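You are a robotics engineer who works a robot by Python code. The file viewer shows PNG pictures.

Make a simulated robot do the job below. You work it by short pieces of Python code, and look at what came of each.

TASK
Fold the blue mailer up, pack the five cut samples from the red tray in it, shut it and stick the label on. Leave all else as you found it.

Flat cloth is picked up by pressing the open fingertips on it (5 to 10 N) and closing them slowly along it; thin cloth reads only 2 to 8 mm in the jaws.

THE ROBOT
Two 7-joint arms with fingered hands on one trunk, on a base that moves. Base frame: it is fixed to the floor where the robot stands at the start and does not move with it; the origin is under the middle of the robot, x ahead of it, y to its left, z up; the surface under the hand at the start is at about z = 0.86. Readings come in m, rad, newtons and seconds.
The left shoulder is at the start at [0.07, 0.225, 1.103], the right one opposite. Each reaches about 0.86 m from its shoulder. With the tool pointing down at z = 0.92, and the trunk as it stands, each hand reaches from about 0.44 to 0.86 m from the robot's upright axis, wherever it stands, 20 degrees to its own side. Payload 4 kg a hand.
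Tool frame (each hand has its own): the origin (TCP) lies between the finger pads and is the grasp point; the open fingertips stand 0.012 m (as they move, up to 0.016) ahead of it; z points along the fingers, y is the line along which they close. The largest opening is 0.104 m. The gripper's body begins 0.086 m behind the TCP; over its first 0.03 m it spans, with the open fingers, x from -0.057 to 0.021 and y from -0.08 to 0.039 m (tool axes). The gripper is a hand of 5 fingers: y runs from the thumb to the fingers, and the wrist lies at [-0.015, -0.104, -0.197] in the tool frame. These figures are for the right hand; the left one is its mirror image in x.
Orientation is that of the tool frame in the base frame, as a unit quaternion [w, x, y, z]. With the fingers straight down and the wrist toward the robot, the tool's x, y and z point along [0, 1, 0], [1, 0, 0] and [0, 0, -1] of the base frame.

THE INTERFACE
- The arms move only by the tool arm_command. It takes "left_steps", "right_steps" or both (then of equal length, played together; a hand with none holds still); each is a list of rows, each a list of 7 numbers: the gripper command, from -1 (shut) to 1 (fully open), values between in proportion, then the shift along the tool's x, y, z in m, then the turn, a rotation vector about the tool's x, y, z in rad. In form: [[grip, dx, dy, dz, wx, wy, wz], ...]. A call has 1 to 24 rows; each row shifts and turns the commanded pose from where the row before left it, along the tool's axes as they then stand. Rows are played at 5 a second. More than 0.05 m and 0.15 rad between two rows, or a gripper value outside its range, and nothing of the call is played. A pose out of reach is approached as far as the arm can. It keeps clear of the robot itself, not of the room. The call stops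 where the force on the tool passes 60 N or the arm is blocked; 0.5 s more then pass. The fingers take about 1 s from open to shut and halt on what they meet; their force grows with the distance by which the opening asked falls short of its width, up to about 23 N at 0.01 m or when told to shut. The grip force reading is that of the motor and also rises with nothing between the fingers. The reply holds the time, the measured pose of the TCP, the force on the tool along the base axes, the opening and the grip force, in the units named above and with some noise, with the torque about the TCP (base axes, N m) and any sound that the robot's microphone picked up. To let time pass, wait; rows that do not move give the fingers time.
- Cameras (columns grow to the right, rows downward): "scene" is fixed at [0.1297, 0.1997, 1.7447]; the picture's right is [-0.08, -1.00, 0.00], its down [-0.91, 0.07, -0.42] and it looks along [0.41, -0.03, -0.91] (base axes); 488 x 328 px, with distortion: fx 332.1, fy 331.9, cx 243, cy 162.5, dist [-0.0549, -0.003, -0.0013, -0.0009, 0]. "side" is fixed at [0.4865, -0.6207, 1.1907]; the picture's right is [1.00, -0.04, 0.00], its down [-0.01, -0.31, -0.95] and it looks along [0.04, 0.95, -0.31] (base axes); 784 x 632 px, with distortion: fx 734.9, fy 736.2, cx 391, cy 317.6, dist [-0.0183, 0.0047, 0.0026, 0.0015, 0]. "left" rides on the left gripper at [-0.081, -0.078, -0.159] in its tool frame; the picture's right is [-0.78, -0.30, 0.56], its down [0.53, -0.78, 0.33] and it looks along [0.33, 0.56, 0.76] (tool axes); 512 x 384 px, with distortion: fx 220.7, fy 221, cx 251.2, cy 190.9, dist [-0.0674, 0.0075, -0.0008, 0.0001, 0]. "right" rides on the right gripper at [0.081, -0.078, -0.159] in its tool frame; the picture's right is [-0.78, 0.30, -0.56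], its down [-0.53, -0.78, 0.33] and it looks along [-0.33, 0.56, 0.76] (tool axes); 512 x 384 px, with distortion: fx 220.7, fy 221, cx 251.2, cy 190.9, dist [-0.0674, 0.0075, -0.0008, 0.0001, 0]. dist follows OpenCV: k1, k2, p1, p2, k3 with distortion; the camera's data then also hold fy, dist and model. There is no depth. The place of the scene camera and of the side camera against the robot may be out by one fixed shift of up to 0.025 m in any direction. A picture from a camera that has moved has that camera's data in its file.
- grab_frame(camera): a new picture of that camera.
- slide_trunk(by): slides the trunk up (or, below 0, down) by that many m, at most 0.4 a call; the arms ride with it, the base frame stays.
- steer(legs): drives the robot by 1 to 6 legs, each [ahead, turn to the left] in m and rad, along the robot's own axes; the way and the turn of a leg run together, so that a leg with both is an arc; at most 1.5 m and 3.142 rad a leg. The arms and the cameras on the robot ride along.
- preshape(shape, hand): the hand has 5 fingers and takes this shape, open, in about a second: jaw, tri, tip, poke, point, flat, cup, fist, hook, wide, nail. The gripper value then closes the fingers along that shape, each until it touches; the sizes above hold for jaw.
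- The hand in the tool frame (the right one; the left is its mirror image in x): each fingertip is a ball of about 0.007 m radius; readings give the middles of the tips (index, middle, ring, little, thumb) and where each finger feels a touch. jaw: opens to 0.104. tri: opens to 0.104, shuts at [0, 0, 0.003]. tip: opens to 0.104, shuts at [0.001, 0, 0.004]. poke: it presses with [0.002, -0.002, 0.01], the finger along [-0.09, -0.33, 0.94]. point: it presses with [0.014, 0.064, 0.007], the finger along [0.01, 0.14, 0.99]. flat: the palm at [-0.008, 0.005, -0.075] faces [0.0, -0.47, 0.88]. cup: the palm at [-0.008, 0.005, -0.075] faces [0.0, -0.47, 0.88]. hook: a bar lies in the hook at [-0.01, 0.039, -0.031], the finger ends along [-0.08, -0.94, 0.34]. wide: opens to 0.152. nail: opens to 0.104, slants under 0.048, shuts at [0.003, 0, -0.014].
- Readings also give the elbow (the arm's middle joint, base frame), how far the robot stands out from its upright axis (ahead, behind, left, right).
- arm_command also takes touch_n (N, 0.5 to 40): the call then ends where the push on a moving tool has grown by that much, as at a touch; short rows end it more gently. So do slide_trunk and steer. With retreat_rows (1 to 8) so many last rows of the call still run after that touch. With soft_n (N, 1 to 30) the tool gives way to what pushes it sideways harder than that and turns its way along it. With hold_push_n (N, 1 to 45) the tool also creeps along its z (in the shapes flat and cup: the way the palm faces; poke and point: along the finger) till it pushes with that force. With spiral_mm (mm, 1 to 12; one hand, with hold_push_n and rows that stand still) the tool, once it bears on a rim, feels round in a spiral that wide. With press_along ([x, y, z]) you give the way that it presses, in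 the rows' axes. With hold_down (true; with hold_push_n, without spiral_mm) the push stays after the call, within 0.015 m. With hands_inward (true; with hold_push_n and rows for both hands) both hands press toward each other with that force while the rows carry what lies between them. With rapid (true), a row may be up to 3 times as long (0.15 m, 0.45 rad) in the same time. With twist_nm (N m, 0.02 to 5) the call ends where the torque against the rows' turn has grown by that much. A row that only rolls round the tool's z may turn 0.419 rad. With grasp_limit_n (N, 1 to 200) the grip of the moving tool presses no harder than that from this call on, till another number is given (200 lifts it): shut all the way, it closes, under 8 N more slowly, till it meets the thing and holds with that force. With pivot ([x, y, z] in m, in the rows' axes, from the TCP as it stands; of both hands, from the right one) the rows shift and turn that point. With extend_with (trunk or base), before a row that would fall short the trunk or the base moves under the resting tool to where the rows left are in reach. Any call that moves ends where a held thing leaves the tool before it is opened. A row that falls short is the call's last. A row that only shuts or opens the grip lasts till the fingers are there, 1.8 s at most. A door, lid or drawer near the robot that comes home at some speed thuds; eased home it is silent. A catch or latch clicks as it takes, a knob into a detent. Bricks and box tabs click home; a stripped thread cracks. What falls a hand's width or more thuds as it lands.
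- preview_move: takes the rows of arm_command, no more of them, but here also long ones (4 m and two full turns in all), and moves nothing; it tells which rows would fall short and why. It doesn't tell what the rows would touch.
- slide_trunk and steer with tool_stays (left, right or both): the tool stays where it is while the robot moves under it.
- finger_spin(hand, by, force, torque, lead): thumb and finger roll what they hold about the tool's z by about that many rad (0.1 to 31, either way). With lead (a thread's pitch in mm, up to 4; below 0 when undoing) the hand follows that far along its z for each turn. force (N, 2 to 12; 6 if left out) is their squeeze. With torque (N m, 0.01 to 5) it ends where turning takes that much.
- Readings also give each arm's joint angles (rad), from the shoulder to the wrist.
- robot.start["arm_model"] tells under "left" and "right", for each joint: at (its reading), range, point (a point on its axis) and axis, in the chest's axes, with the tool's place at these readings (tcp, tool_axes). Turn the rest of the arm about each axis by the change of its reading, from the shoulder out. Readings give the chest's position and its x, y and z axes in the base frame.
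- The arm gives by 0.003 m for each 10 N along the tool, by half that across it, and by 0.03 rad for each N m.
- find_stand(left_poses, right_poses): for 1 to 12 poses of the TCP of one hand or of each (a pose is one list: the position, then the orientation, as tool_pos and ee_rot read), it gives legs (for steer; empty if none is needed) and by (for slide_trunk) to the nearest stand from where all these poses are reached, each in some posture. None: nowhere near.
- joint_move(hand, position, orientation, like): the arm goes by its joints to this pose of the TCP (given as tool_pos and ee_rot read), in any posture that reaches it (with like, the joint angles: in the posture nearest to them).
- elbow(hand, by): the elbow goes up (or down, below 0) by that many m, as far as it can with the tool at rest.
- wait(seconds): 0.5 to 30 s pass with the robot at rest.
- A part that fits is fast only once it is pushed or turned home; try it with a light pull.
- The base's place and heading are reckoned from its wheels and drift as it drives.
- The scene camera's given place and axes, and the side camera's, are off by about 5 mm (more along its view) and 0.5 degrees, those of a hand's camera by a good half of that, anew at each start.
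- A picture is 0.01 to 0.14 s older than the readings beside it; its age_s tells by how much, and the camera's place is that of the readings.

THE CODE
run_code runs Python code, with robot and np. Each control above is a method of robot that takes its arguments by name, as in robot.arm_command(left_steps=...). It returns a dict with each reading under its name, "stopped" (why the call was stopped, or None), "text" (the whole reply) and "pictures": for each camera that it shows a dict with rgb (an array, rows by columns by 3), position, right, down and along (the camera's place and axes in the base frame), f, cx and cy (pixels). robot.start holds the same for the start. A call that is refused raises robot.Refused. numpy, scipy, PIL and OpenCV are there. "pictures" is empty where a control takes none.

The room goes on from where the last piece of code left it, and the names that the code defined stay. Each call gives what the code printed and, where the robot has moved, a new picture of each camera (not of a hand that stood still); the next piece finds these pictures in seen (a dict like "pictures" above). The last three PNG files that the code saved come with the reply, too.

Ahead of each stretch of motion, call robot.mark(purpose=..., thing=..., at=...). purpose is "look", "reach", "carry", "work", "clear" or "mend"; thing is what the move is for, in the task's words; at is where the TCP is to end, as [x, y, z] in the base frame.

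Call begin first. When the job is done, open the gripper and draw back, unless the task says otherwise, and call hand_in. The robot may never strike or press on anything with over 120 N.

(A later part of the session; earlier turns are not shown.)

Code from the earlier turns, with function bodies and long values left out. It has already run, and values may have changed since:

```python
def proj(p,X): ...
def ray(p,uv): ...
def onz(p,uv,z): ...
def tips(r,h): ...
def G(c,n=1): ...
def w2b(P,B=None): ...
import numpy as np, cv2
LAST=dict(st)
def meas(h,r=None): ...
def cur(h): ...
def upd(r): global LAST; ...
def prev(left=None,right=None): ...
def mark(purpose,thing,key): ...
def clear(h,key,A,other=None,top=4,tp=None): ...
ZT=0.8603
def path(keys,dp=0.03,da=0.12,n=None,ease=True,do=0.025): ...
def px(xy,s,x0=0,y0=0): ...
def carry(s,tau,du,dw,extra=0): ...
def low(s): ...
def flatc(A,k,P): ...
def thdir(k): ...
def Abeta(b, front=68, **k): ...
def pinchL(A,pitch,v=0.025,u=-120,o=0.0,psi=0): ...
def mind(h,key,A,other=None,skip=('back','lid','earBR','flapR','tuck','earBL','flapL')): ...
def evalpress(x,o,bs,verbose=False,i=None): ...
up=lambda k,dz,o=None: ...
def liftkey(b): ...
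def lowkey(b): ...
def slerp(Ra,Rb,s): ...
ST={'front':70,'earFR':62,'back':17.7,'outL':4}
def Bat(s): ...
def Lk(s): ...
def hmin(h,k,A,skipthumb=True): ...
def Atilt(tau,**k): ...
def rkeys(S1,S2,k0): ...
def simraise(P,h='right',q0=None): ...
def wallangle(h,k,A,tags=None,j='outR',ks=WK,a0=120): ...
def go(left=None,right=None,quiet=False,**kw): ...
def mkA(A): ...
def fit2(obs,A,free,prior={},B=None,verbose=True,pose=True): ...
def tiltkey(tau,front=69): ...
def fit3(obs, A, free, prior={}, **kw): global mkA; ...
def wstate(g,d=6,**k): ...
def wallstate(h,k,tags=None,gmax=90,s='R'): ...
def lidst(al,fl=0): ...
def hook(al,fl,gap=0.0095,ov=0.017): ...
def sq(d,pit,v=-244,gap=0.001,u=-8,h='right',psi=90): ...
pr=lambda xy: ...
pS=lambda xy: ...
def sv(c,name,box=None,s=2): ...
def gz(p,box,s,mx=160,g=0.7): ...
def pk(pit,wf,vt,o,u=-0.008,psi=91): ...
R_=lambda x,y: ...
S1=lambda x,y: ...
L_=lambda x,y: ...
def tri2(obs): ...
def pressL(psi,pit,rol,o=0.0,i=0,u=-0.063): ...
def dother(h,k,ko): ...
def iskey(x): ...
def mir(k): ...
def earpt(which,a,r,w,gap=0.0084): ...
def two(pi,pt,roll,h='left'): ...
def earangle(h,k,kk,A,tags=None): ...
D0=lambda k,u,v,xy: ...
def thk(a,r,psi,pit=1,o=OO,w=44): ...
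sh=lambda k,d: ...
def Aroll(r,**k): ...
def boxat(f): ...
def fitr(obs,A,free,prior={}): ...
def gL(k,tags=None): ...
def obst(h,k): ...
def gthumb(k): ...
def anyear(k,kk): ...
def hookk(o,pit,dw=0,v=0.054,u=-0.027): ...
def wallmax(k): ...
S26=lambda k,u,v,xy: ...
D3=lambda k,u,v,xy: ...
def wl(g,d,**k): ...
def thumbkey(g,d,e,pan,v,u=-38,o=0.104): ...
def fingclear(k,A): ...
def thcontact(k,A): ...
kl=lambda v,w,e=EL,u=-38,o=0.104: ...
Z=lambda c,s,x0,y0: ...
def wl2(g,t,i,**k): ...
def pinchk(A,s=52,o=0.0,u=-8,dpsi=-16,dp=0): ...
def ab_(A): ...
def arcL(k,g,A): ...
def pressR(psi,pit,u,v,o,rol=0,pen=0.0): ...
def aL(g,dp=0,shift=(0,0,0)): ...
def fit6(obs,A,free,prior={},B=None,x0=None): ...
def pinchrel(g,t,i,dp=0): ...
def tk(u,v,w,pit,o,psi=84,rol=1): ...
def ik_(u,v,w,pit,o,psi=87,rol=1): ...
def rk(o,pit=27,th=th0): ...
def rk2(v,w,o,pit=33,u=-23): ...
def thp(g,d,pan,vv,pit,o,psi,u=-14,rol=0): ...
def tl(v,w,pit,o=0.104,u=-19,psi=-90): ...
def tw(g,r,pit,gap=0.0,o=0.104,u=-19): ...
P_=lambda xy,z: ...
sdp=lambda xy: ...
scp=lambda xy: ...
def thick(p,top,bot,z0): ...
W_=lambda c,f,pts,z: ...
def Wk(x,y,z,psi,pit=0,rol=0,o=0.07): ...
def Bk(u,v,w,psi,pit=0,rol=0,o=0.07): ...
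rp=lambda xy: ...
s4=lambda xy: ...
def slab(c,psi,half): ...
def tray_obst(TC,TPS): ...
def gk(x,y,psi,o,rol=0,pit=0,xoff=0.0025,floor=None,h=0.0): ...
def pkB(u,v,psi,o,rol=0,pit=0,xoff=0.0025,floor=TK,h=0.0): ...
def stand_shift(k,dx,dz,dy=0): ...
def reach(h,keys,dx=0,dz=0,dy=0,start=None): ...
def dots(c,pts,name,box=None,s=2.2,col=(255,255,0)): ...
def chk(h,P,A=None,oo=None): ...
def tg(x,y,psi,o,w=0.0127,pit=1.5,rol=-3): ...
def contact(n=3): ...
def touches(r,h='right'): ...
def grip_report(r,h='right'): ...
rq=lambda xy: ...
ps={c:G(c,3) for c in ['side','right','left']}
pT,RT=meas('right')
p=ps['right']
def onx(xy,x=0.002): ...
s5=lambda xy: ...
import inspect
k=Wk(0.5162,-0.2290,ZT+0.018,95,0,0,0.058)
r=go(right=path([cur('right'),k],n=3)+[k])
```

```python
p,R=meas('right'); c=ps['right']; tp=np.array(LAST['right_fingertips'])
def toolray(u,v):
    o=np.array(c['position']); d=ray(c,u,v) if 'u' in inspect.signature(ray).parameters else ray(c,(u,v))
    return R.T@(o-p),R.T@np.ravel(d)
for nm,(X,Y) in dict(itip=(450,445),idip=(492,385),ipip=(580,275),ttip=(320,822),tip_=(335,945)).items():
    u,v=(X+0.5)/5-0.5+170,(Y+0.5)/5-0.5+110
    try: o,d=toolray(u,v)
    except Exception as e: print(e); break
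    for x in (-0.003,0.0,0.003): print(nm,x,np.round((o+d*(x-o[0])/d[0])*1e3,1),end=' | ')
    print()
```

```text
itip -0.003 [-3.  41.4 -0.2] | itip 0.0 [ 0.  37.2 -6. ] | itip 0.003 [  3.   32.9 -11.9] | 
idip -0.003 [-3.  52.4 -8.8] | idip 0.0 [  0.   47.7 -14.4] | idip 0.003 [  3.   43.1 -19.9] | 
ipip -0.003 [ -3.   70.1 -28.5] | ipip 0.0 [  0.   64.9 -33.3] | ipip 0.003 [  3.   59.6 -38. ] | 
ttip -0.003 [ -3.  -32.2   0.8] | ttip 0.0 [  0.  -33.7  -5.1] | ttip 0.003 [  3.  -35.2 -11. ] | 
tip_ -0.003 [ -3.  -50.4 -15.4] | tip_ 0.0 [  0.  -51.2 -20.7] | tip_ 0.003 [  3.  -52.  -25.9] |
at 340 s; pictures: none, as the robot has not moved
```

```python
def pk(X,Y): return ((X+0.5)/5-0.5+170,(Y+0.5)/5-0.5+110)
def intool(P): return np.round((np.atleast_2d(P)-p)@R*1e3,1)
print('oval top',intool(onz(c,[pk(*q) for q in [(200,537),(470,692),(340,620),(385,503),(305,757),(360,765),(135,535)]],ZT+0.011)))
print('rim top',intool(onz(c,[pk(*q) for q in [(0,100),(200,228),(440,382)]],ZT+0.013)))
print('rim foot',intool(onz(c,[pk(*q) for q in [(0,140),(200,265),(420,400)]],ZT+0.003)))
print('tri corner',intool(onz(c,[pk(120,872)],ZT+0.011)))
print(onz(c,[pk(*q) for q in [(200,537),(470,692),(340,620)]],ZT+0.011))
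```

```text
oval top [[ 31.8   2.6   8. ]
 [-27.9   3.2   8.4]
 [  2.3   2.5   8.2]
 [  1.9  27.7   8.1]
 [ -0.3 -21.9   8.3]
 [-10.6 -18.8   8.3]
 [ 41.8  -2.9   8. ]]
rim top [[97.8 52.3  5.5]
 [57.3 54.5  5.7]
 [ 0.5 57.5  6.1]]
rim foot [[94.8 52.6 15.5]
 [52.5 54.9 15.8]
 [-1.3 58.4 16.1]]
tri corner [[ 21.6 -49.7   8.2]]
[[ 0.4833 -0.2298  0.8713]
 [ 0.5426 -0.224   0.8713]
 [ 0.5126 -0.2273  0.8713]]
at 340 s; pictures: none, as the robot has not moved
```

```python
k=Wk(0.5162,-0.2290,ZT+0.005,95,0,0,0.058)
mark('reach','oval flange sample',k)
r=go(right=path([cur('right'),k],n=2),quiet=True)
r=go(right=[cur('right')]*4,hold_push_n=3)
grip_report(r); print(r['right_fingertips'], touches(r))
for c in ('right',): ps[c]=G(c,3)
sv('right','a.png',(170,110,370,310),5)
```

```text
t 341.2 stopped: None
right tcp [  53.6 -260.     5.5] err [-0.3 -0.4  2.3] rot err 0.006 F [-0.2  0.6  4.4] open 0.0579 ff 0.0 
    thumb [  53.2 -296.7   13. ] index [  54.1 -223.5   11.5] q [ 1.12  1.01 -1.61  1.41  2.12 -0.93 -1.5 ] elbow [ 0.29 -0.46  1.2 ]
   | left_mean force: [-0.12, -0.02, -0.09]
   | right_mean force: [-0.07, -0.08, 2.36]
   | right_touch: [[0.003, 0.0346, 0.0017], -, -, -, [-0.0039, -0.0348, 0.0028]]
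   | right joints allow a turn about the tool's z of: [0.698, -2.094]
   | stops so far: 1, the hardest at 60 N
open 0.0579 ff 0.0 F [-0.3, 0.6, 4.4] tips w [11.5 52.6 13. ] gap 53.2 ['i 64deg(r8.6)', 't 67deg(r11.2)']
[[-0.0002, 0.0365, -0.006], [-0.0088, -0.0036, -0.047], [-0.0246, -0.0067, -0.0548], [-0.0362, -0.0081, -0.0622], [0.0, -0.0367, -0.0075]] [[0.003, 0.0346, 0.0017], None, None, None, [-0.0039, -0.0348, 0.0028]]
at 341 s; pictures: scene, right, side, a.png
```

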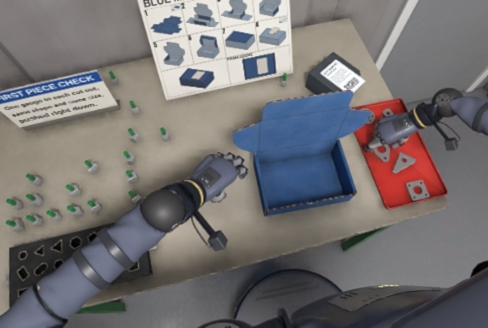

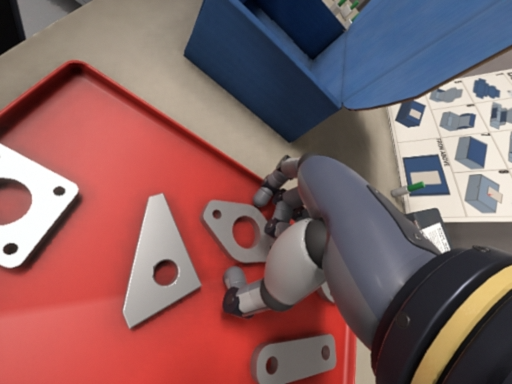

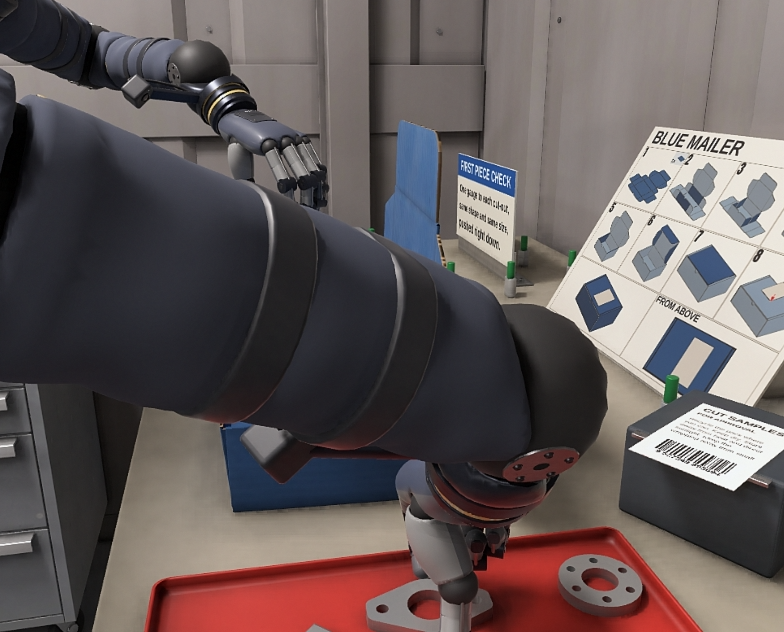

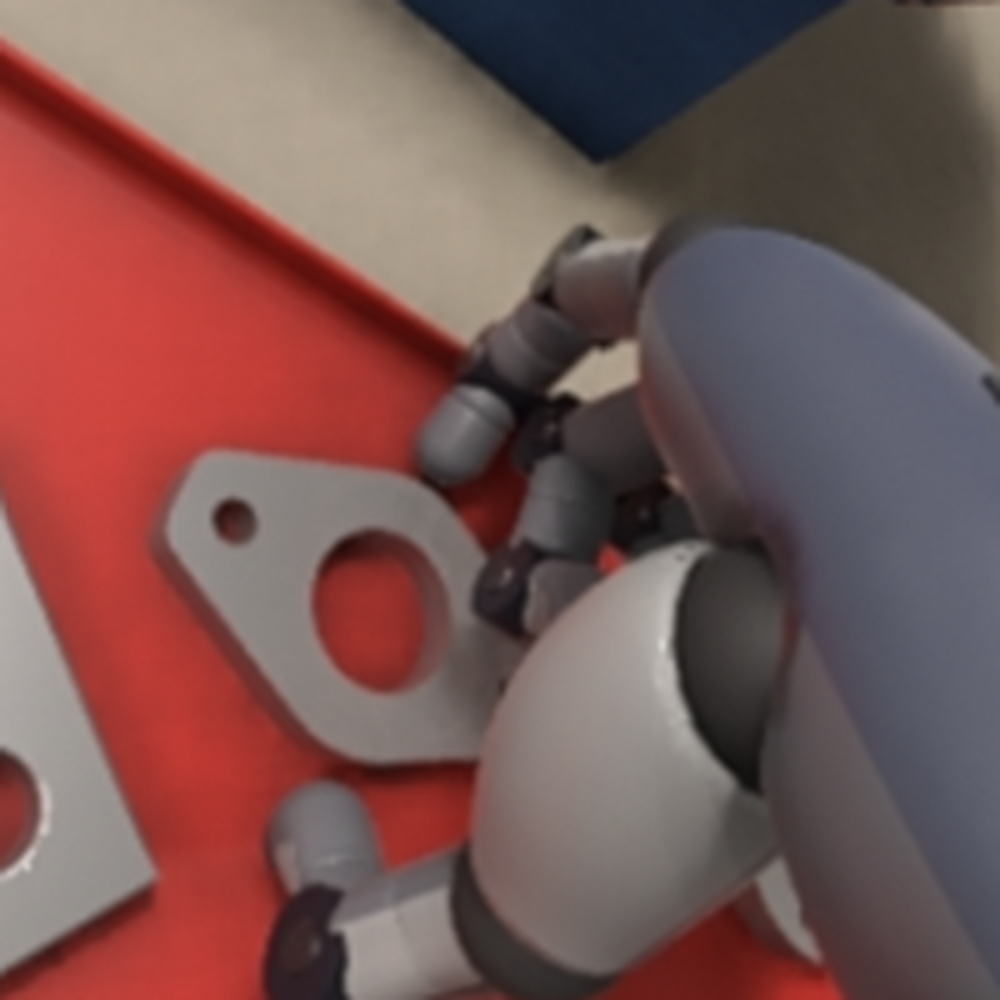

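```python
k=cur('right'); k=(k[0],k[1],0.0)
r=go(right=[k]*3,hold_push_n=3,grasp_limit_n=6)
grip_report(r); print(r['right_fingertips'], touches(r))
for c in ('right',): ps[c]=G(c,3)
sv('right','a.png',(170,110,370,310),5)
```

```text
t 342.3 stopped: None
right tcp [  53.5 -258.5    3.6] err [-0.5  1.1 -0.2] rot err 0.006 F [-0.5  0.3 -0.4] open 0.0426 ff 5.6 
    thumb [  51.3 -287.2   19.1] index [  52.7 -229.8   17.7] q [ 1.12  1.01 -1.62  1.41  2.12 -0.93 -1.5 ] elbow [ 0.29 -0.46  1.2 ]
   | left_mean force: [-0.2, -0.11, 0.25]
   | right_mean force: [-0.09, -0.33, 0.33]
   | right_touch: [[-0.0015, 0.0253, -0.0073], -, -, -, [0.002, -0.0239, -0.007]]
   | right joints allow a turn about the tool's z of: [0.698, -2.094]
   | stops so far: 1, the hardest at 60 N
open 0.0426 ff 5.6 F [-0.5, 0.3, -0.4] tips w [17.7 51.6 19.1] gap 41.2 ['i 58deg(r8.0)', 't 61deg(r9.8)']
[[0.001, 0.0287, -0.0141], [-0.0093, -0.0037, -0.0479], [-0.0252, -0.0078, -0.0563], [-0.0361, -0.0077, -0.0634], [0.0018, -0.0287, -0.0155]] [[-0.0015, 0.0253, -0.0073], None, None, None, [0.002, -0.0239, -0.007]]
at 342 s; pictures: scene, right, side, a.png
```

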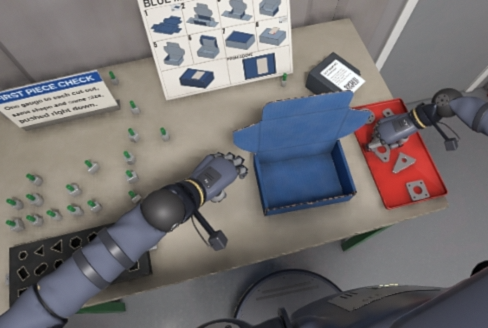

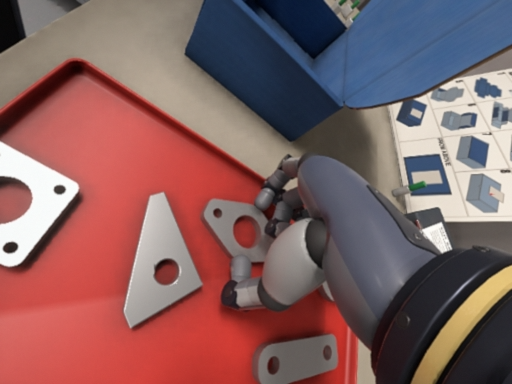

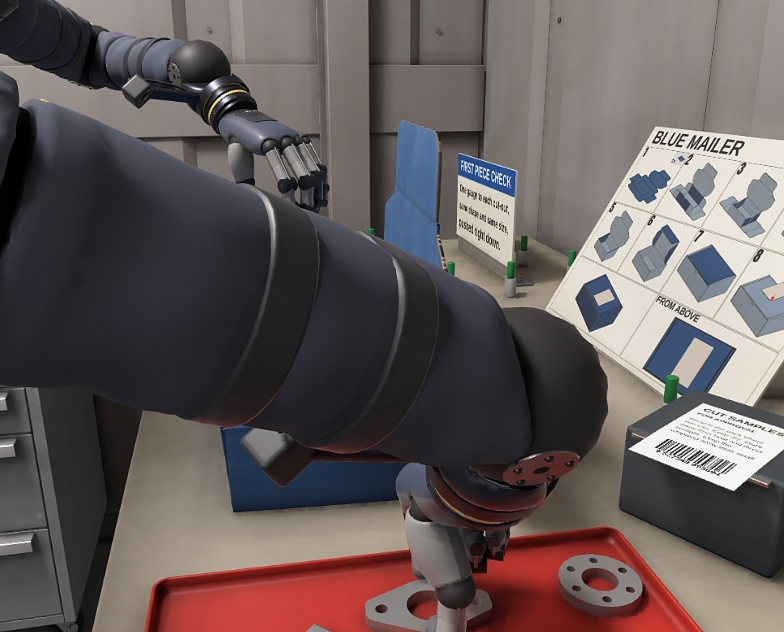

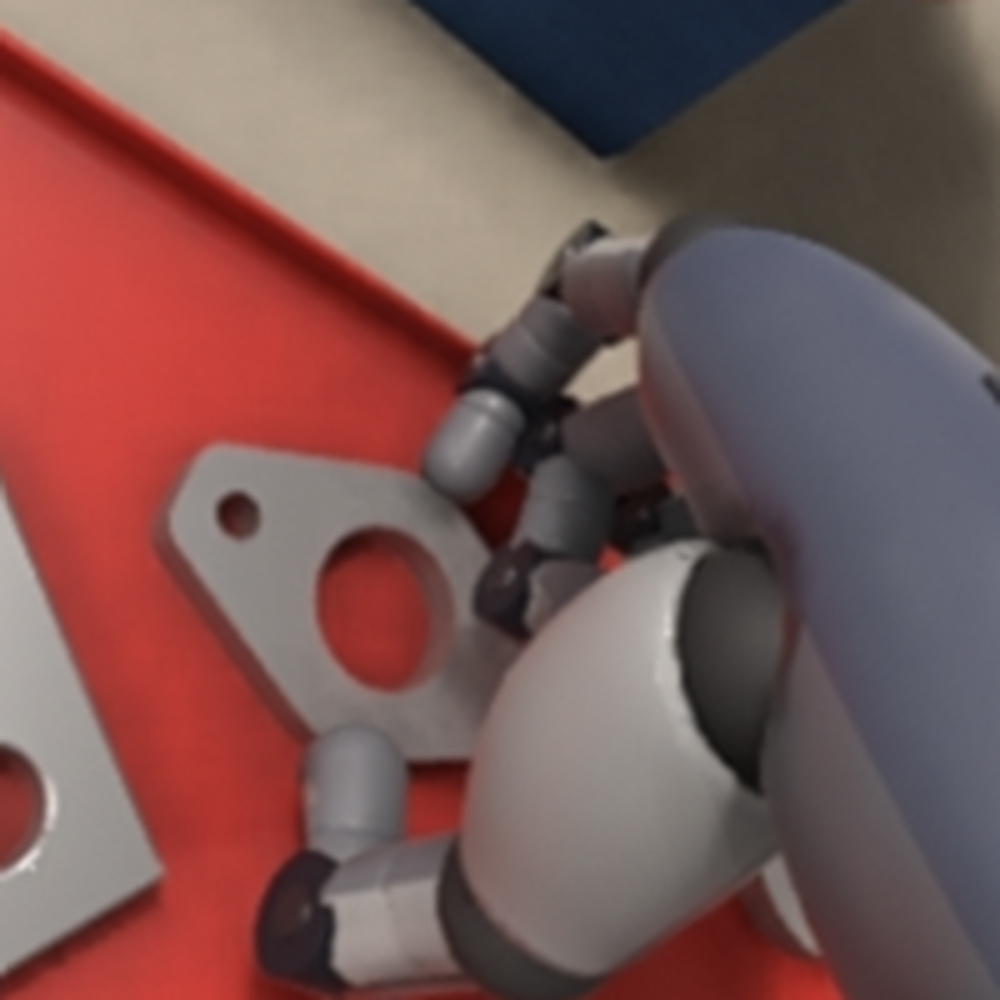

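```python
k=cur('right')
r=go(right=[k]*3,hold_push_n=4)
grip_report(r); print(r['right_fingertips'], touches(r))
p,R=meas('right',r)
print([np.round(w2b(p+R@np.array(t))*1e3,1) for t in touches(r) if t is not None])
```

```text
t 343.1 stopped: None
right tcp [  54.  -259.4    3.6] err [0.  0.2 2.3] rot err 0.006 F [-1.2  1.4  4.4] open 0.0425 ff 6.2 
    thumb [  52.1 -289.2   17.5] index [  53.2 -230.7   17.7] q [ 1.12  1.   -1.61  1.4   2.12 -0.93 -1.51] elbow [ 0.29 -0.46  1.2 ]
   | left_mean force: [-0.1, -0.38, -0.22]
   | right_mean force: [-0.4, -0.41, 2.88]
   | right_touch: [[-0.0008, 0.0251, -0.0079], -, -, -, [0.0015, -0.0246, -0.0068]]
   | right joints allow a turn about the tool's z of: [0.698, -2.094]
   | stops so far: 1, the hardest at 60 N
open 0.0425 ff 6.2 F [-1.3, 1.3, 4.4] tips w [17.7 58.  17.5] gap 42.0 ['i 57deg(r7.4)', 't 54deg(r8.8)']
[[0.001, 0.0287, -0.0141], [-0.0079, -0.0044, -0.0544], [-0.0249, -0.0064, -0.0629], [-0.0358, -0.0076, -0.068], [0.0014, -0.0298, -0.0139]] [[-0.0008, 0.0251, -0.0079], None, None, None, [0.0015, -0.0246, -0.0068]]
[array([  55. , -234.3,   11.5]), array([  52.1, -284. ,   10.4])]
at 343 s; pictures: scene, side
```

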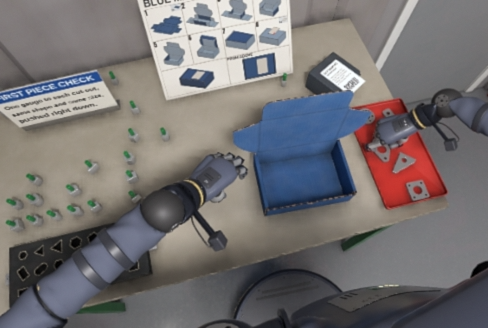

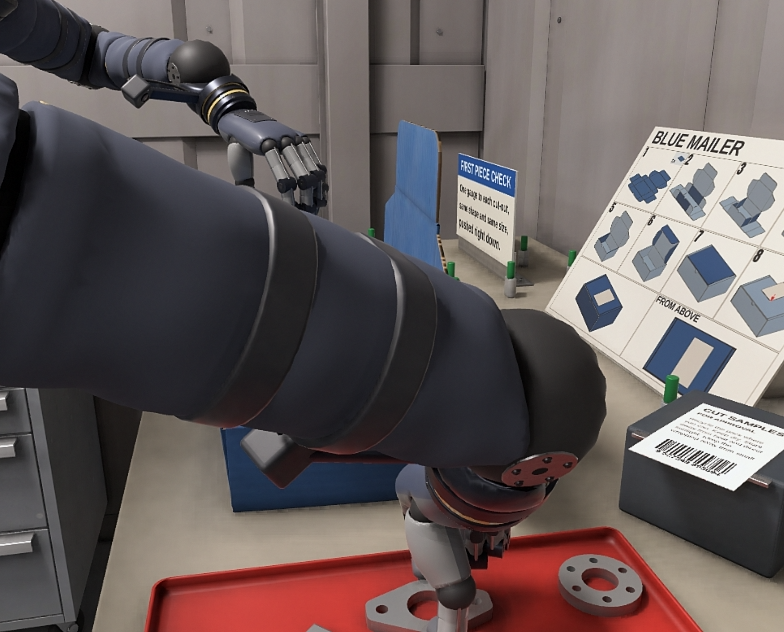

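```python
k0=cur('right'); R_=k0[1]
k1=(k0[0]+R_@np.array([0,-0.008,-0.0015]),R_,0.0)
mark('mend','oval flange sample',k1)
r=go(right=path([k0,k1],n=3),quiet=True); grip_report(r)
k2=(k1[0],R_,0.0515)
r=go(right=[k2]*2,quiet=True); grip_report(r); print(r['right_fingertips'])
r=go(right=[cur('right')]*5,hold_push_n=3.5)
grip_report(r); print(r['right_fingertips'], touches(r))
p,R=meas('right',r)
print([np.round(w2b(p+R@np.array(t))*1e3,1) for t in touches(r) if t is not None])
for c in ('right',): ps[c]=G(c,3)
sv('right','a.png',(170,110,370,310),5)
```

```text
open 0.0424 ff 5.9 F [0.0, 0.6, 0.2] tips w [17.3 61.8 17.3] gap 43.1 ['i 49deg(r7.8)', 't 52deg(r9.1)']
open 0.0514 ff 0.0 F [0.8, -0.3, 0.4] tips w [14.1 51.8 15.1] gap 49.0 []
[[0.0004, 0.0332, -0.0111], [-0.009, -0.0037, -0.0486], [-0.0248, -0.007, -0.0567], [-0.0367, -0.0079, -0.0649], [0.0002, -0.0343, -0.0119]]
t 347.0 stopped: None
right tcp [  54.  -268.5    0.8] err [ 0.1 -0.9  2.2] rot err 0.006 F [ 0.2 -0.4  4.2] open 0.0505 ff 0.2 
    thumb [  52.7 -302.2   13.2] index [  53.7 -235.4   13.1] q [ 1.1   1.01 -1.6   1.38  2.13 -0.94 -1.54] elbow [ 0.29 -0.46  1.2 ]
   | left_mean force: [-0.15, -0.11, -0.23]
   | right_mean force: [-0.09, -0.12, 2.06]
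   | right_touch: [[0.0041, 0.0298, -0.0048], -, -, -, [-0.003, -0.0293, -0.0037]]
   | right joints allow a turn about the tool's z of: [0.698, -2.094]
   | stops so far: 1, the hardest at 60 N
open 0.0505 ff 0.2 F [0.2, -0.4, 4.2] tips w [13.1 49.5 13.2] gap 48.4 ['i 57deg(r8.9)', 't 56deg(r10.5)']
[[0.0005, 0.0331, -0.0123], [-0.009, -0.0037, -0.0486], [-0.0253, -0.0069, -0.0554], [-0.0362, -0.0081, -0.062], [0.0009, -0.0337, -0.0124]] [[0.0041, 0.0298, -0.0048], None, None, None, [-0.003, -0.0293, -0.0037]]
[array([  50.2, -238.7,    5.6]), array([  56.7, -297.9,    4.5])]
at 347 s; pictures: scene, right, side, a.png
```

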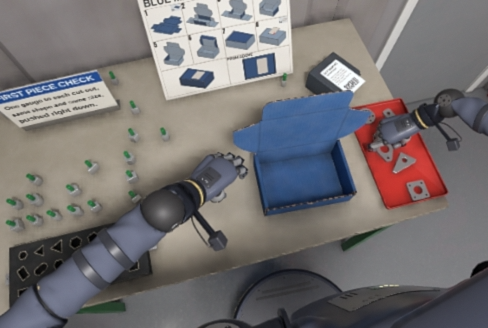

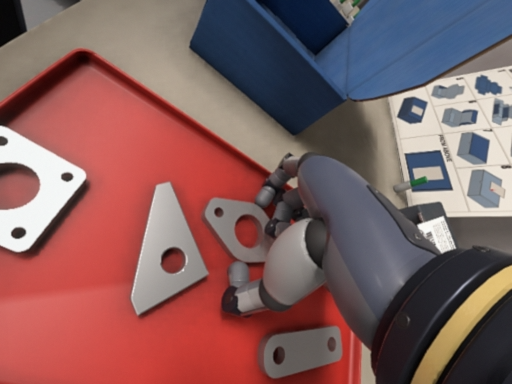

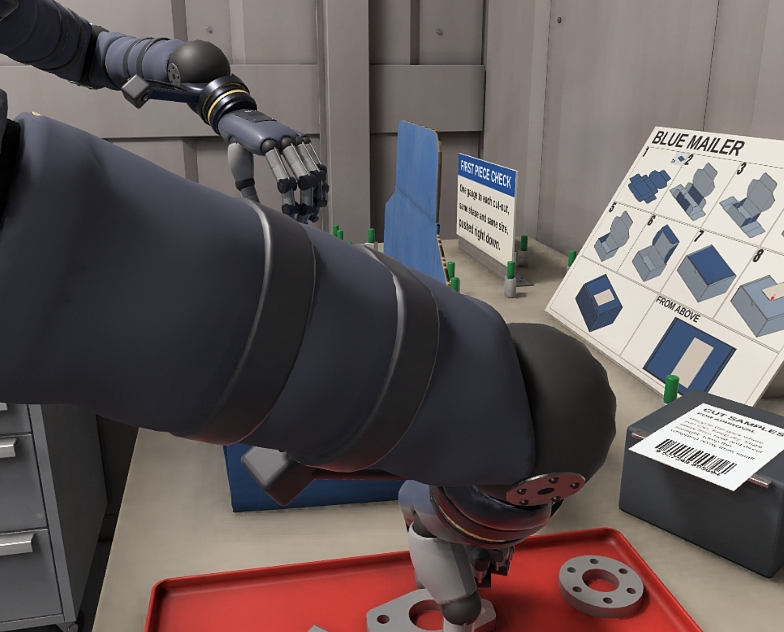

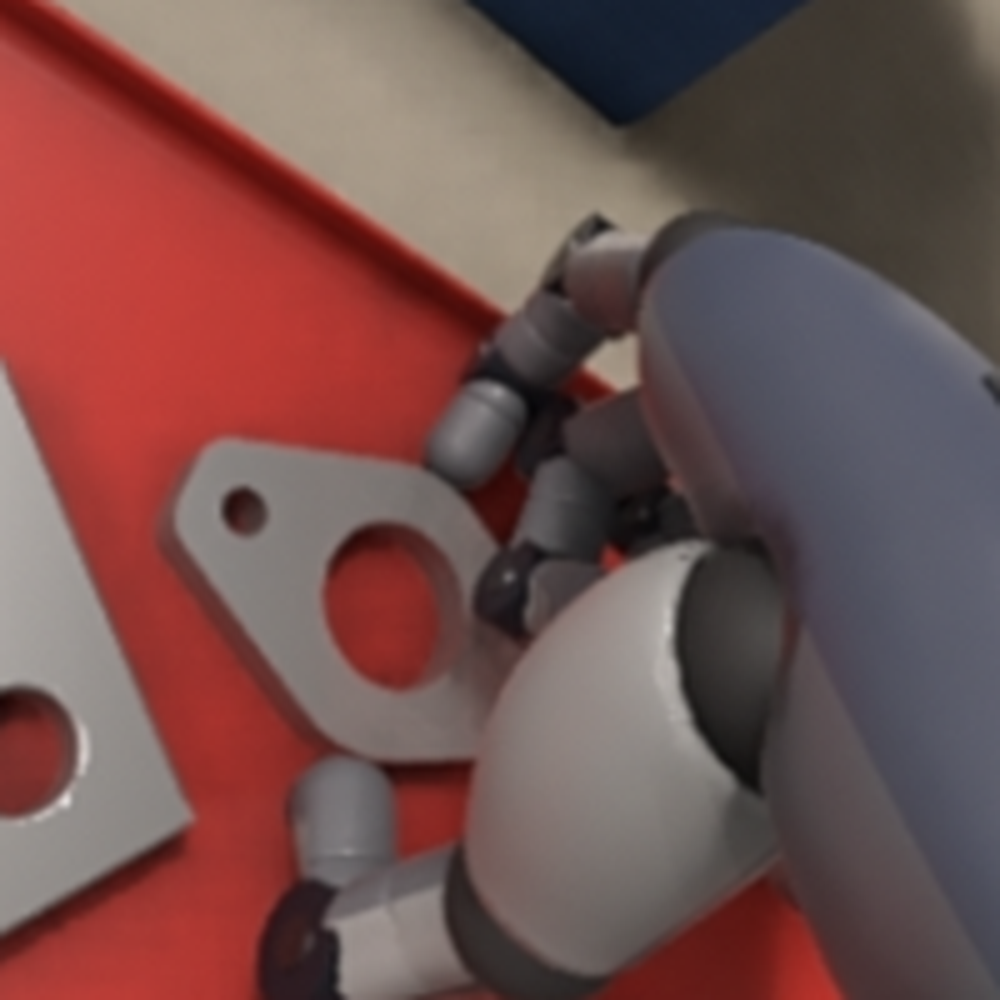

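```python
for i in range(3):
    r=upd(robot.wait(seconds=0.5)); p,R=meas('right',r)
    print(np.round(w2b(p)*1e3,1),r['right_contact_force'],np.array(r['right_fingertips'])[[0,4]].tolist(),touches(r))
for c in ('side',): ps[c]=G(c,3)
sv('side','b.png',(330,500,540,632),5)
```

```text
[  54.2 -268.5    0.9] [0.8, -1.8, 3.9] [[0.0006, 0.0331, -0.0118], [0.0001, -0.0333, -0.0117]] [[0.0044, 0.0292, -0.0042], None, None, None, [-0.0036, -0.0289, -0.0038]]
[  54.  -268.3    1.1] [-0.6, -0.3, 2.7] [[0.0002, 0.0318, -0.0109], [0.0001, -0.0333, -0.0117]] [[0.0038, 0.0298, -0.0032], None, None, None, None]
[  54.  -268.4    1.1] [-1.2, -0.9, 4.3] [[0.0002, 0.0318, -0.0109], [0.0001, -0.0333, -0.0117]] [[0.0038, 0.0302, -0.0031], None, None, None, None]
at 349 s; pictures: scene, side, b.png
```

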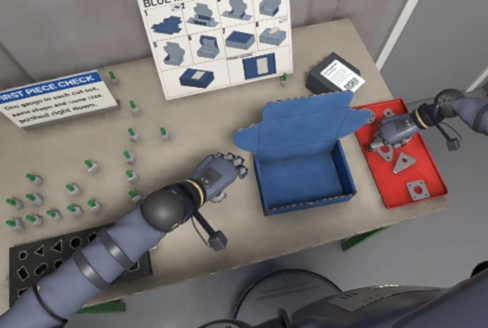

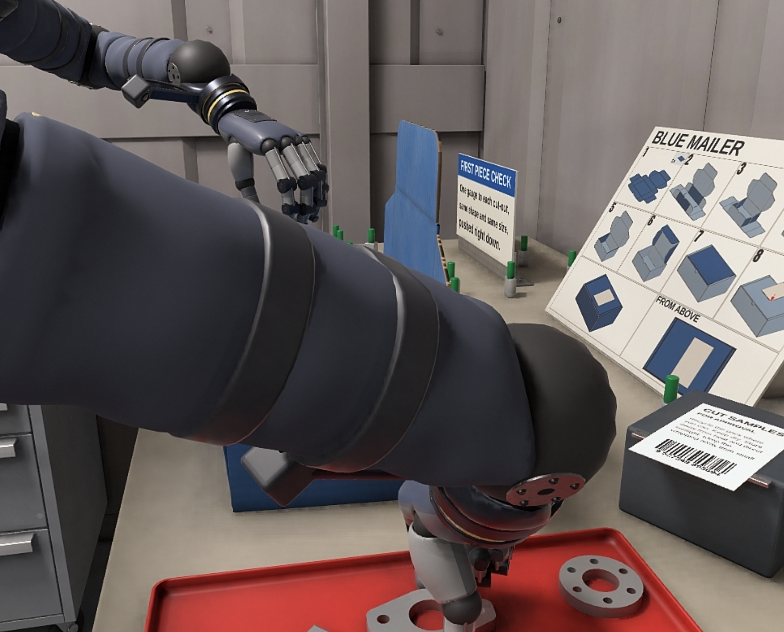

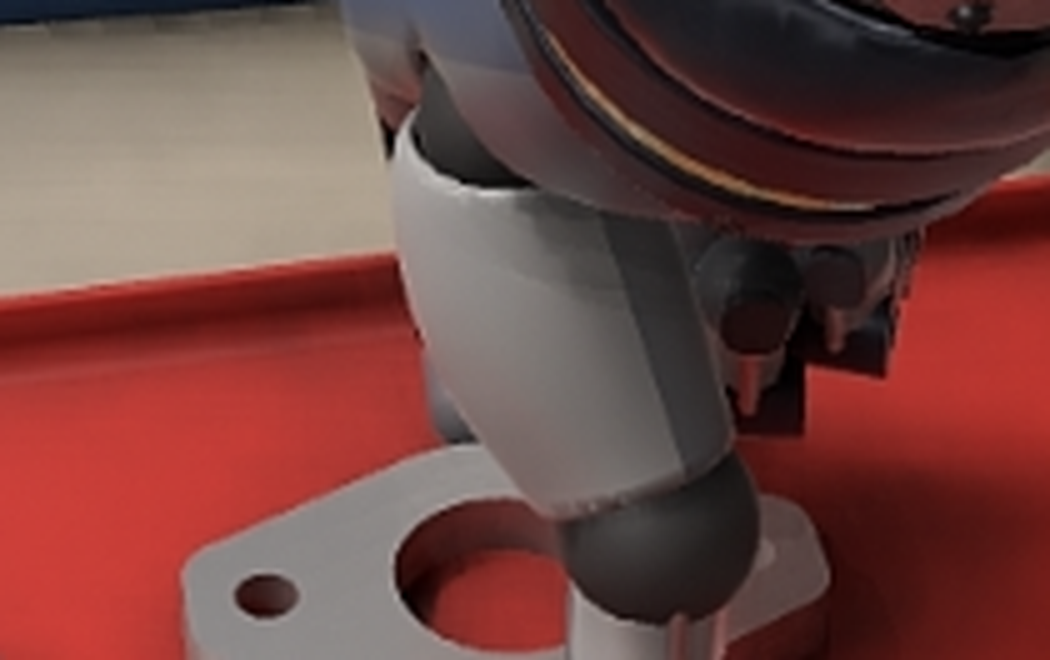

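```python
def rep(r=None,h='right'):
    r=r or LAST; p,R=meas(h,r); tp=np.array(r[h+'_fingertips']); t=touches(r,h)
    print('TCP',np.round(w2b(p)*1e3,1),'open',r[h+'_opening'],'ff',r[h+'_finger_force'],'F',r[h+'_contact_force'],'mean',r.get(h+'_mean force'),r['stopped'])
    for i in range(5):
        if i in (0,4) or t[i] is not None:
            s='  %s tip %s w%.1f'%('imrlt'[i],np.round(tp[i]*1e3,1),w2b(p+R@tp[i])[2]*1e3)
            if t[i] is not None:
                d=R@(np.array(t[i])-tp[i]); s+=' touch %s w%.1f ang %.0f r%.1f'%(np.round(np.array(t[i])*1e3,1),w2b(p+R@np.array(t[i]))[2]*1e3,np.degrees(np.arctan2(-d[2],np.hypot(d[0],d[1]))),np.linalg.norm(d)*1e3)
            print(s)
k=cur('right'); k=(k[0],k[1],0.0)
mark('reach','oval flange sample',k)
r=go(right=[k]*2,hold_push_n=4,grasp_limit_n=6,quiet=True); rep()
r=go(right=[cur('right')]*2,hold_push_n=4,quiet=True); rep()
```

```text
TCP [  54.6 -266.8   -2.2] open 0.0464 ff 5.8 F [0.0, -0.1, 3.0] mean [0.31, 0.07, 1.82] None
  i tip [  1.5  29.8 -12.8] w10.6 touch [ 3.3 26.1 -8.8] w6.6 ang 44 r5.7
  t tip [  0.5 -30.3 -13.5] w11.3 touch [  0.9 -24.4 -13.2] w11.0 ang 3 r5.9
TCP [  54.  -267.7   -1.8] open 0.0437 ff 6.0 F [1.1, -0.2, 2.0] mean [0.44, 0.03, 1.85] None
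  i tip [  0.3  29.5 -14.2] w12.3 touch [  3.   24.6 -12. ] w10.1 ang 22 r6.0
  t tip [  0.9 -29.7 -15.6] w13.9 touch [  1.7 -24.3 -14.3] w12.5 ang 14 r5.6
at 350 s; pictures: scene, right, side
```

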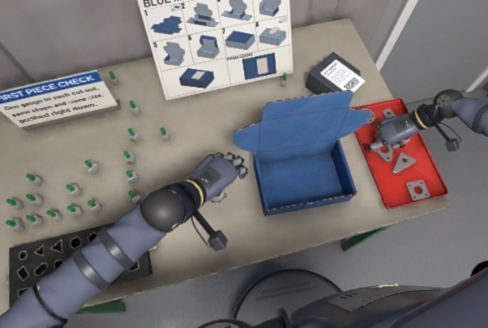

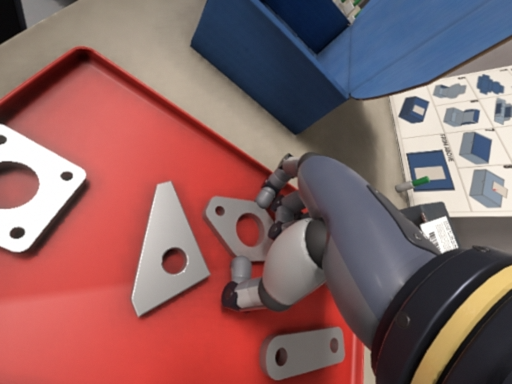

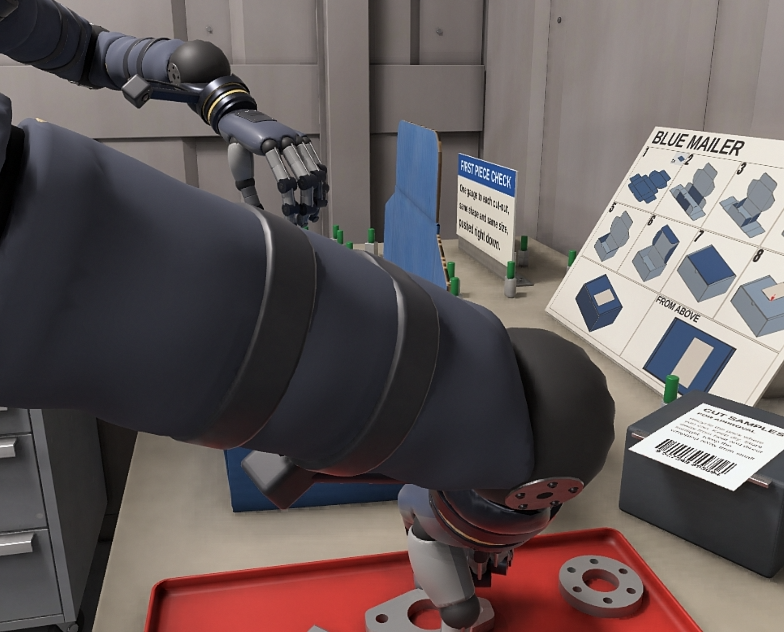

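```python
k=cur('right'); ks=[(k[0]+np.array([0,0,z]),k[1],0.0) for z in (0.004,0.011,0.018,0.018,0.018)]
mark('carry','oval flange sample',Bk(-12,36,2,90))
r=go(right=ks,quiet=True); rep()
for c in ('right','side'): ps[c]=G(c,2)
sv('right','a.png',(170,110,370,310),5)
sv('side','b.png',(330,500,540,632),5)
```

```text
TCP [  53.7 -268.4   15.4] open 0.0431 ff 5.9 F [-0.4, 0.0, -1.4] mean [-0.35, -0.15, -1.46] None
  i tip [  1.   29.4 -14.2] w29.5 touch [  2.4  23.8 -12.9] w28.2 ang 13 r5.9
  t tip [  0.7 -29.2 -13.8] w29.3 touch [  4.4 -25.3  -7.2] w22.6 ang 51 r8.5
at 351 s; pictures: scene, right, side, a.png, b.png
```

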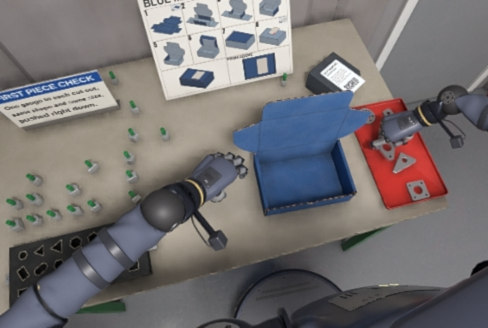

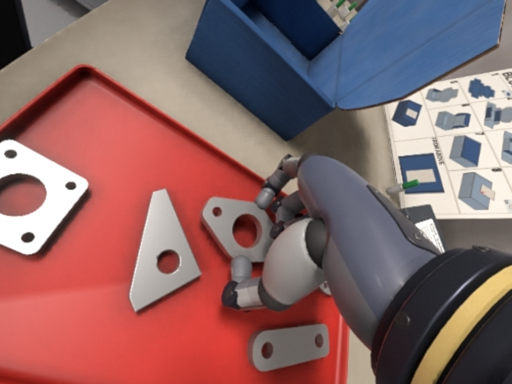

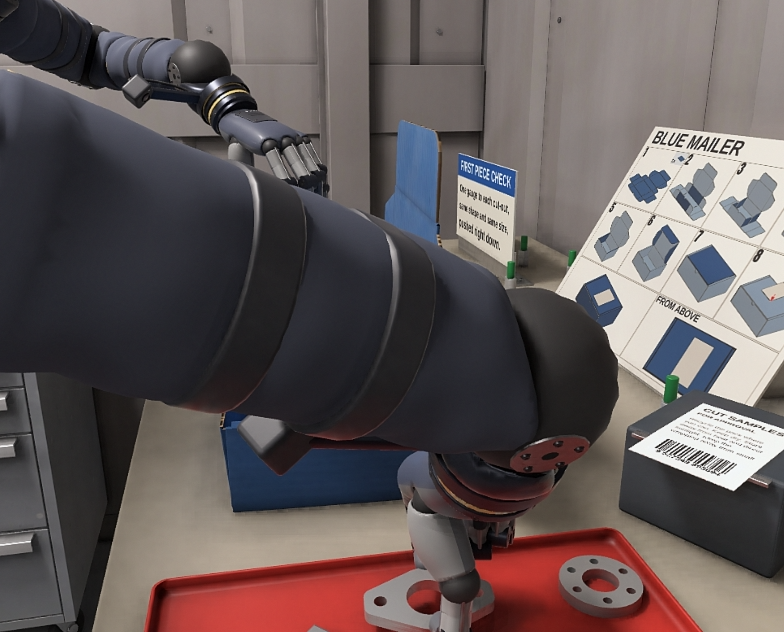

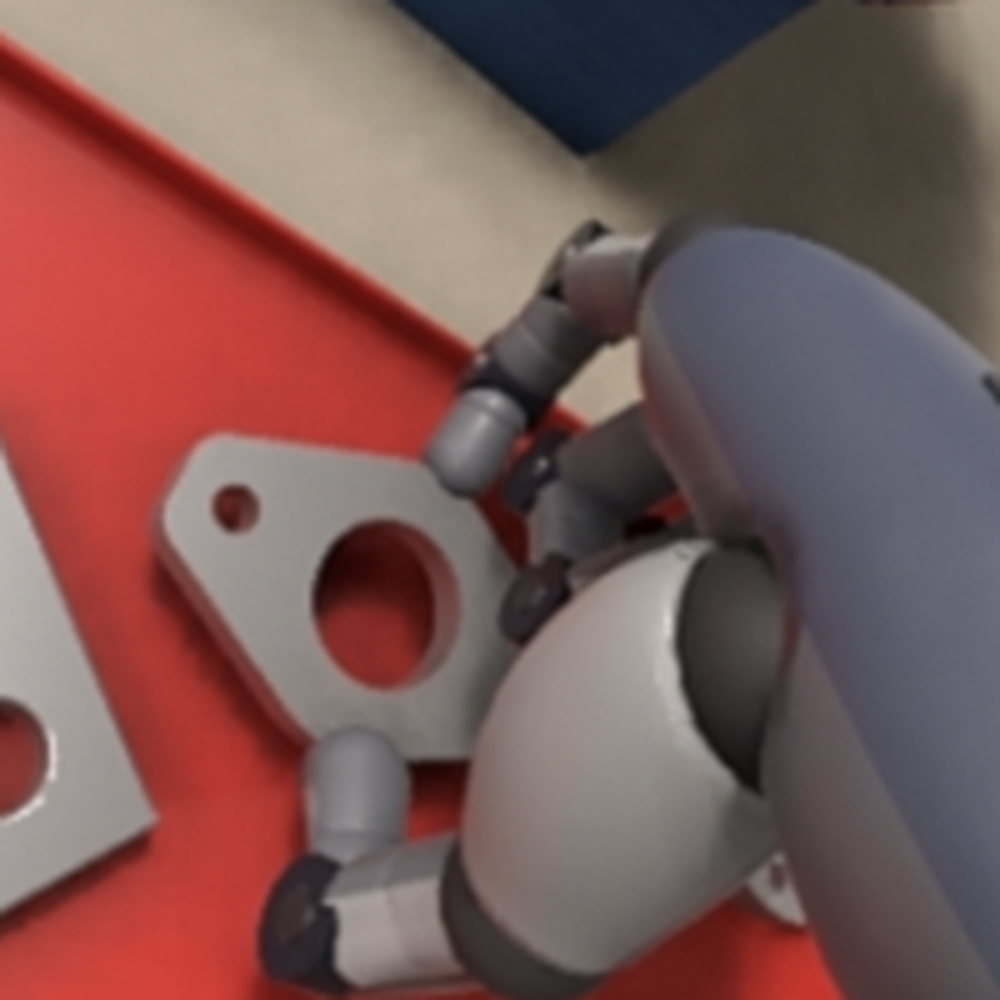

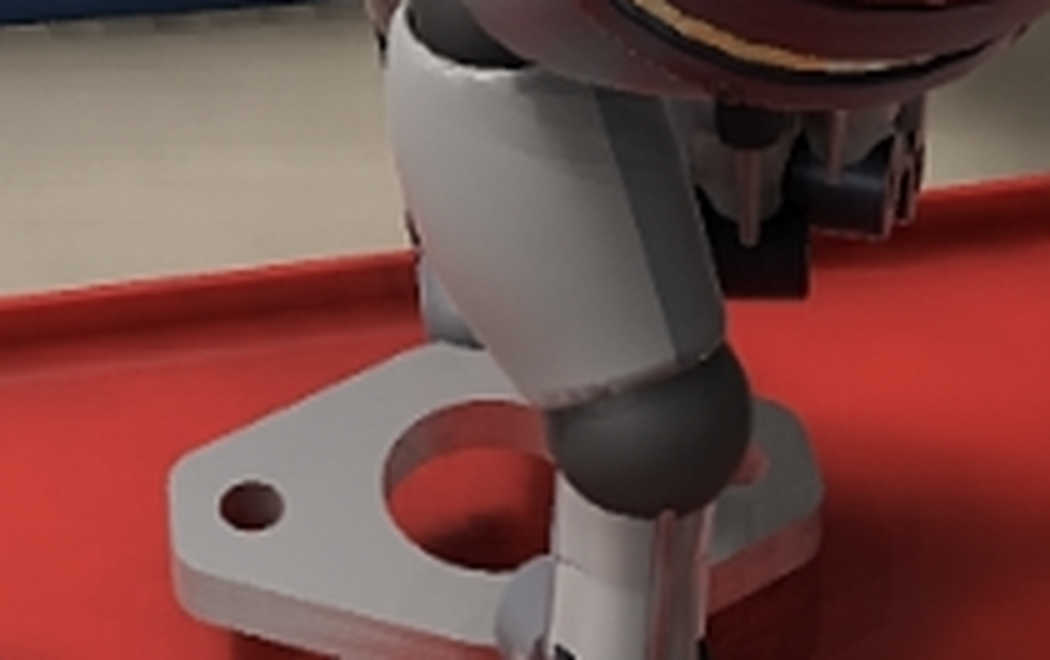

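```python
a0=ps['right']['rgb'].astype(np.float32).mean(2)
r=upd(robot.wait(seconds=1.5)); rep()
ps['right']=G('right',3); a1=ps['right']['rgb'].astype(np.float32).mean(2)
def shift(a0,a1,box):
    x0,y0,x1,y1=box; w=np.eye(2,3,dtype=np.float32); w[0,2]=x0; w[1,2]=y0
    _,w=cv2.findTransformECC(a0[y0:y1,x0:x1].copy(),a1,w,cv2.MOTION_TRANSLATION,(3,200,1e-6),None,1); return np.round(w[:,2]-[x0,y0],2)
print(shift(a0,a1,(200,195,240,235)),shift(a0,a1,(230,210,262,250)))
```

```text
TCP [  53.6 -268.    15.3] open 0.0431 ff 6.0 F [-0.3, -0.4, -1.2] mean [-0.04, 0.14, -1.23] None
  i tip [  1.   29.4 -14.2] w29.4 touch [  1.7  23.8 -12.3] w27.5 ang 19 r6.0
  t tip [  0.7 -29.2 -13.8] w29.2 touch [  4.3 -24.6  -7.5] w22.8 ang 47 r8.6
[-0.02  0.  ] [ 0.01 -0.  ]
at 353 s; pictures: scene, side
```

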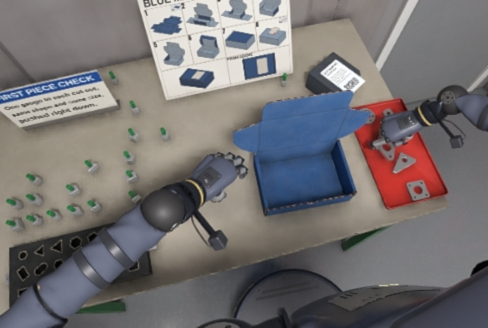

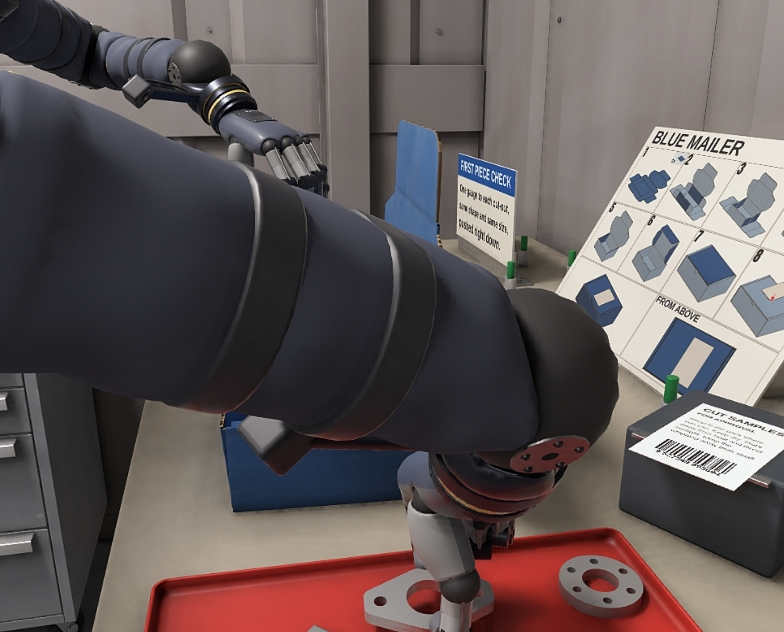

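```python
def carry_keys(k0,u,v,wend,psi=90,rol=0,o=0.0):
    return [k0,(k0[0]+[-0.004,0.004,0.055-max(0,k0[0][2]-0.015)],k0[1],o),Bk(8,-200,112,90,0,0,o),Bk(-6,-110,120,90,0,0,o),Bk(min(u,2),v-30,108,psi,0,rol*0.6,o),Bk(u,v,66,psi,0,rol,o),Bk(u,v,wend,psi,0,rol,o)]
P=path(carry_keys(cur('right'),3,26,6),dp=0.028)
print(len(P),chk('right',P,oo=0.085))
for k in P[::2]+[P[-1]]: print(np.round(k[0]*1e3),clear('right',(k[0],k[1],0.085),ST,other=cur('left'),top=3))
prev(right=P)
```

```text
18 min 9 mm flapR at row 4/18
[  54. -267.   29.] tray/index3 5 table/middle3 15 flapR/middle1 60
[  46. -259.   80.] flapR/ring1 29 flapR/little3 38 tray/middle3 54
[  18. -221.  106.] flapR/little1 9 flapR/little3 11 outR/index3 49
[   1. -171.  116.] flapR/palm 25 topR/middle3 26 outR/middle3 27
[  -6. -118.  120.] flapR/palm 30 lid/palm 31 tuck/palm 34
[ -3. -64. 118.] lid/palm 27 tuck/palm 28 topR/thumb3 32
[  2. -11. 110.] lid/palm 22 tuck/palm 25 lid/little3 27
[ 3. 25. 73.] lid/palm 18 inL/middle2 21 tuck/wrist 21
[ 3. 26. 19.] base/middle3 3 table/middle3 6 lid/palm 16
[ 3. 26.  6.] base/middle3 -8 table/middle3 -7 base/middle2 7
every row is in reach
right fingertips at the last pose, as now bent (base frame): [[0.433, 0.078, 0.877], [0.446, 0.048, 0.922], [0.462, 0.047, 0.929], [0.474, 0.048, 0.935], [0.439, 0.02, 0.878]]
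at 353 s; pictures: scene, side
```

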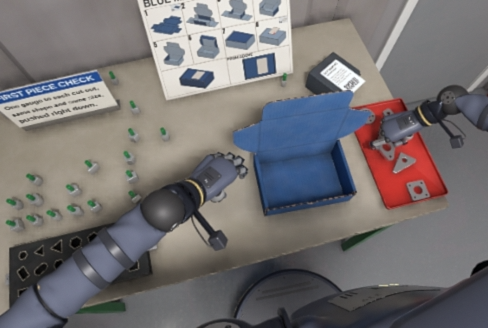

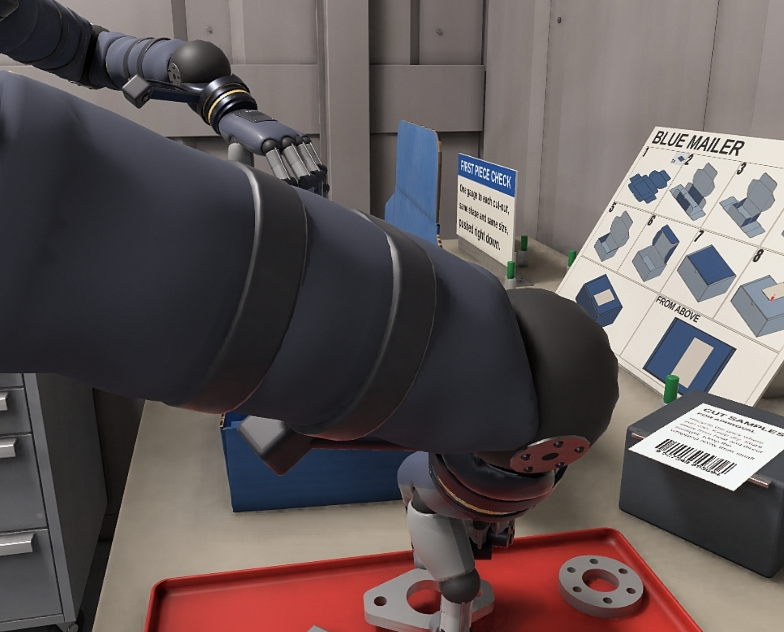

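```python
def carry_keys(k0,u,v,wend,psi=90,rol=0,o=0.0):
    p0=k0[0]
    return [k0,(np.array([min(p0[0],0.6*p0[0]+0.006),p0[1]+0.006,0.066]),k0[1],o),Bk(0,-205,104,90,0,0,o),Bk(-6,-110,114,90,0,0,o),Bk(min(u,2),v-30,104,psi,0,rol*0.6,o),Bk(u,v,64,psi,0,rol,o),Bk(u,v,wend,psi,0,rol,o)]
P=path(carry_keys(cur('right'),3,26,5),dp=0.026)
print(len(P),chk('right',P,oo=0.085))
mark('carry','oval flange sample',Bk(3,26,-2,90))
r=go(right=P,quiet=True); rep()
if not r['stopped']:
    r=go(right=path([cur('right'),Bk(3,26,-7,90,0,0,0.0)],n=3,ease=False),touch_n=2.0,quiet=True); rep()
ps['right']=G('right',2); sv('right','a.png',None,2)
```

```text
19 min 15 mm lid at row 18/19
TCP [ 2.8 26.3  2.5] open 0.0435 ff 6.0 F [0.6, 1.3, -0.2] mean None None
  i tip [  0.8  30.7 -13.9] w16.3 touch [  2.5  24.4 -13.5] w15.9 ang 3 r6.5
  t tip [  2.2 -28.9 -14.9] w17.5 touch [  4.  -24.3  -8. ] w10.6 ang 55 r8.5
TCP [ 2.9 26.1  2.2] open 0.0456 ff 6.2 F [1.1, 0.9, -0.7] mean None stopped in row 2 (right hand): the force on the tool changed by as much as was asked; the commanded pose now lies on the row's line, as far along as the tool got
  i tip [  0.4  30.5 -13.2] w15.2 touch [  1.9  26.3 -12.7] w14.7 ang 6 r4.5
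  t tip [  2.2 -28.6 -14.9] w17.3 touch [  4.  -22.7  -7.2] w9.5 ang 52 r9.9
at 358 s; pictures: scene, right, side, a.png
```

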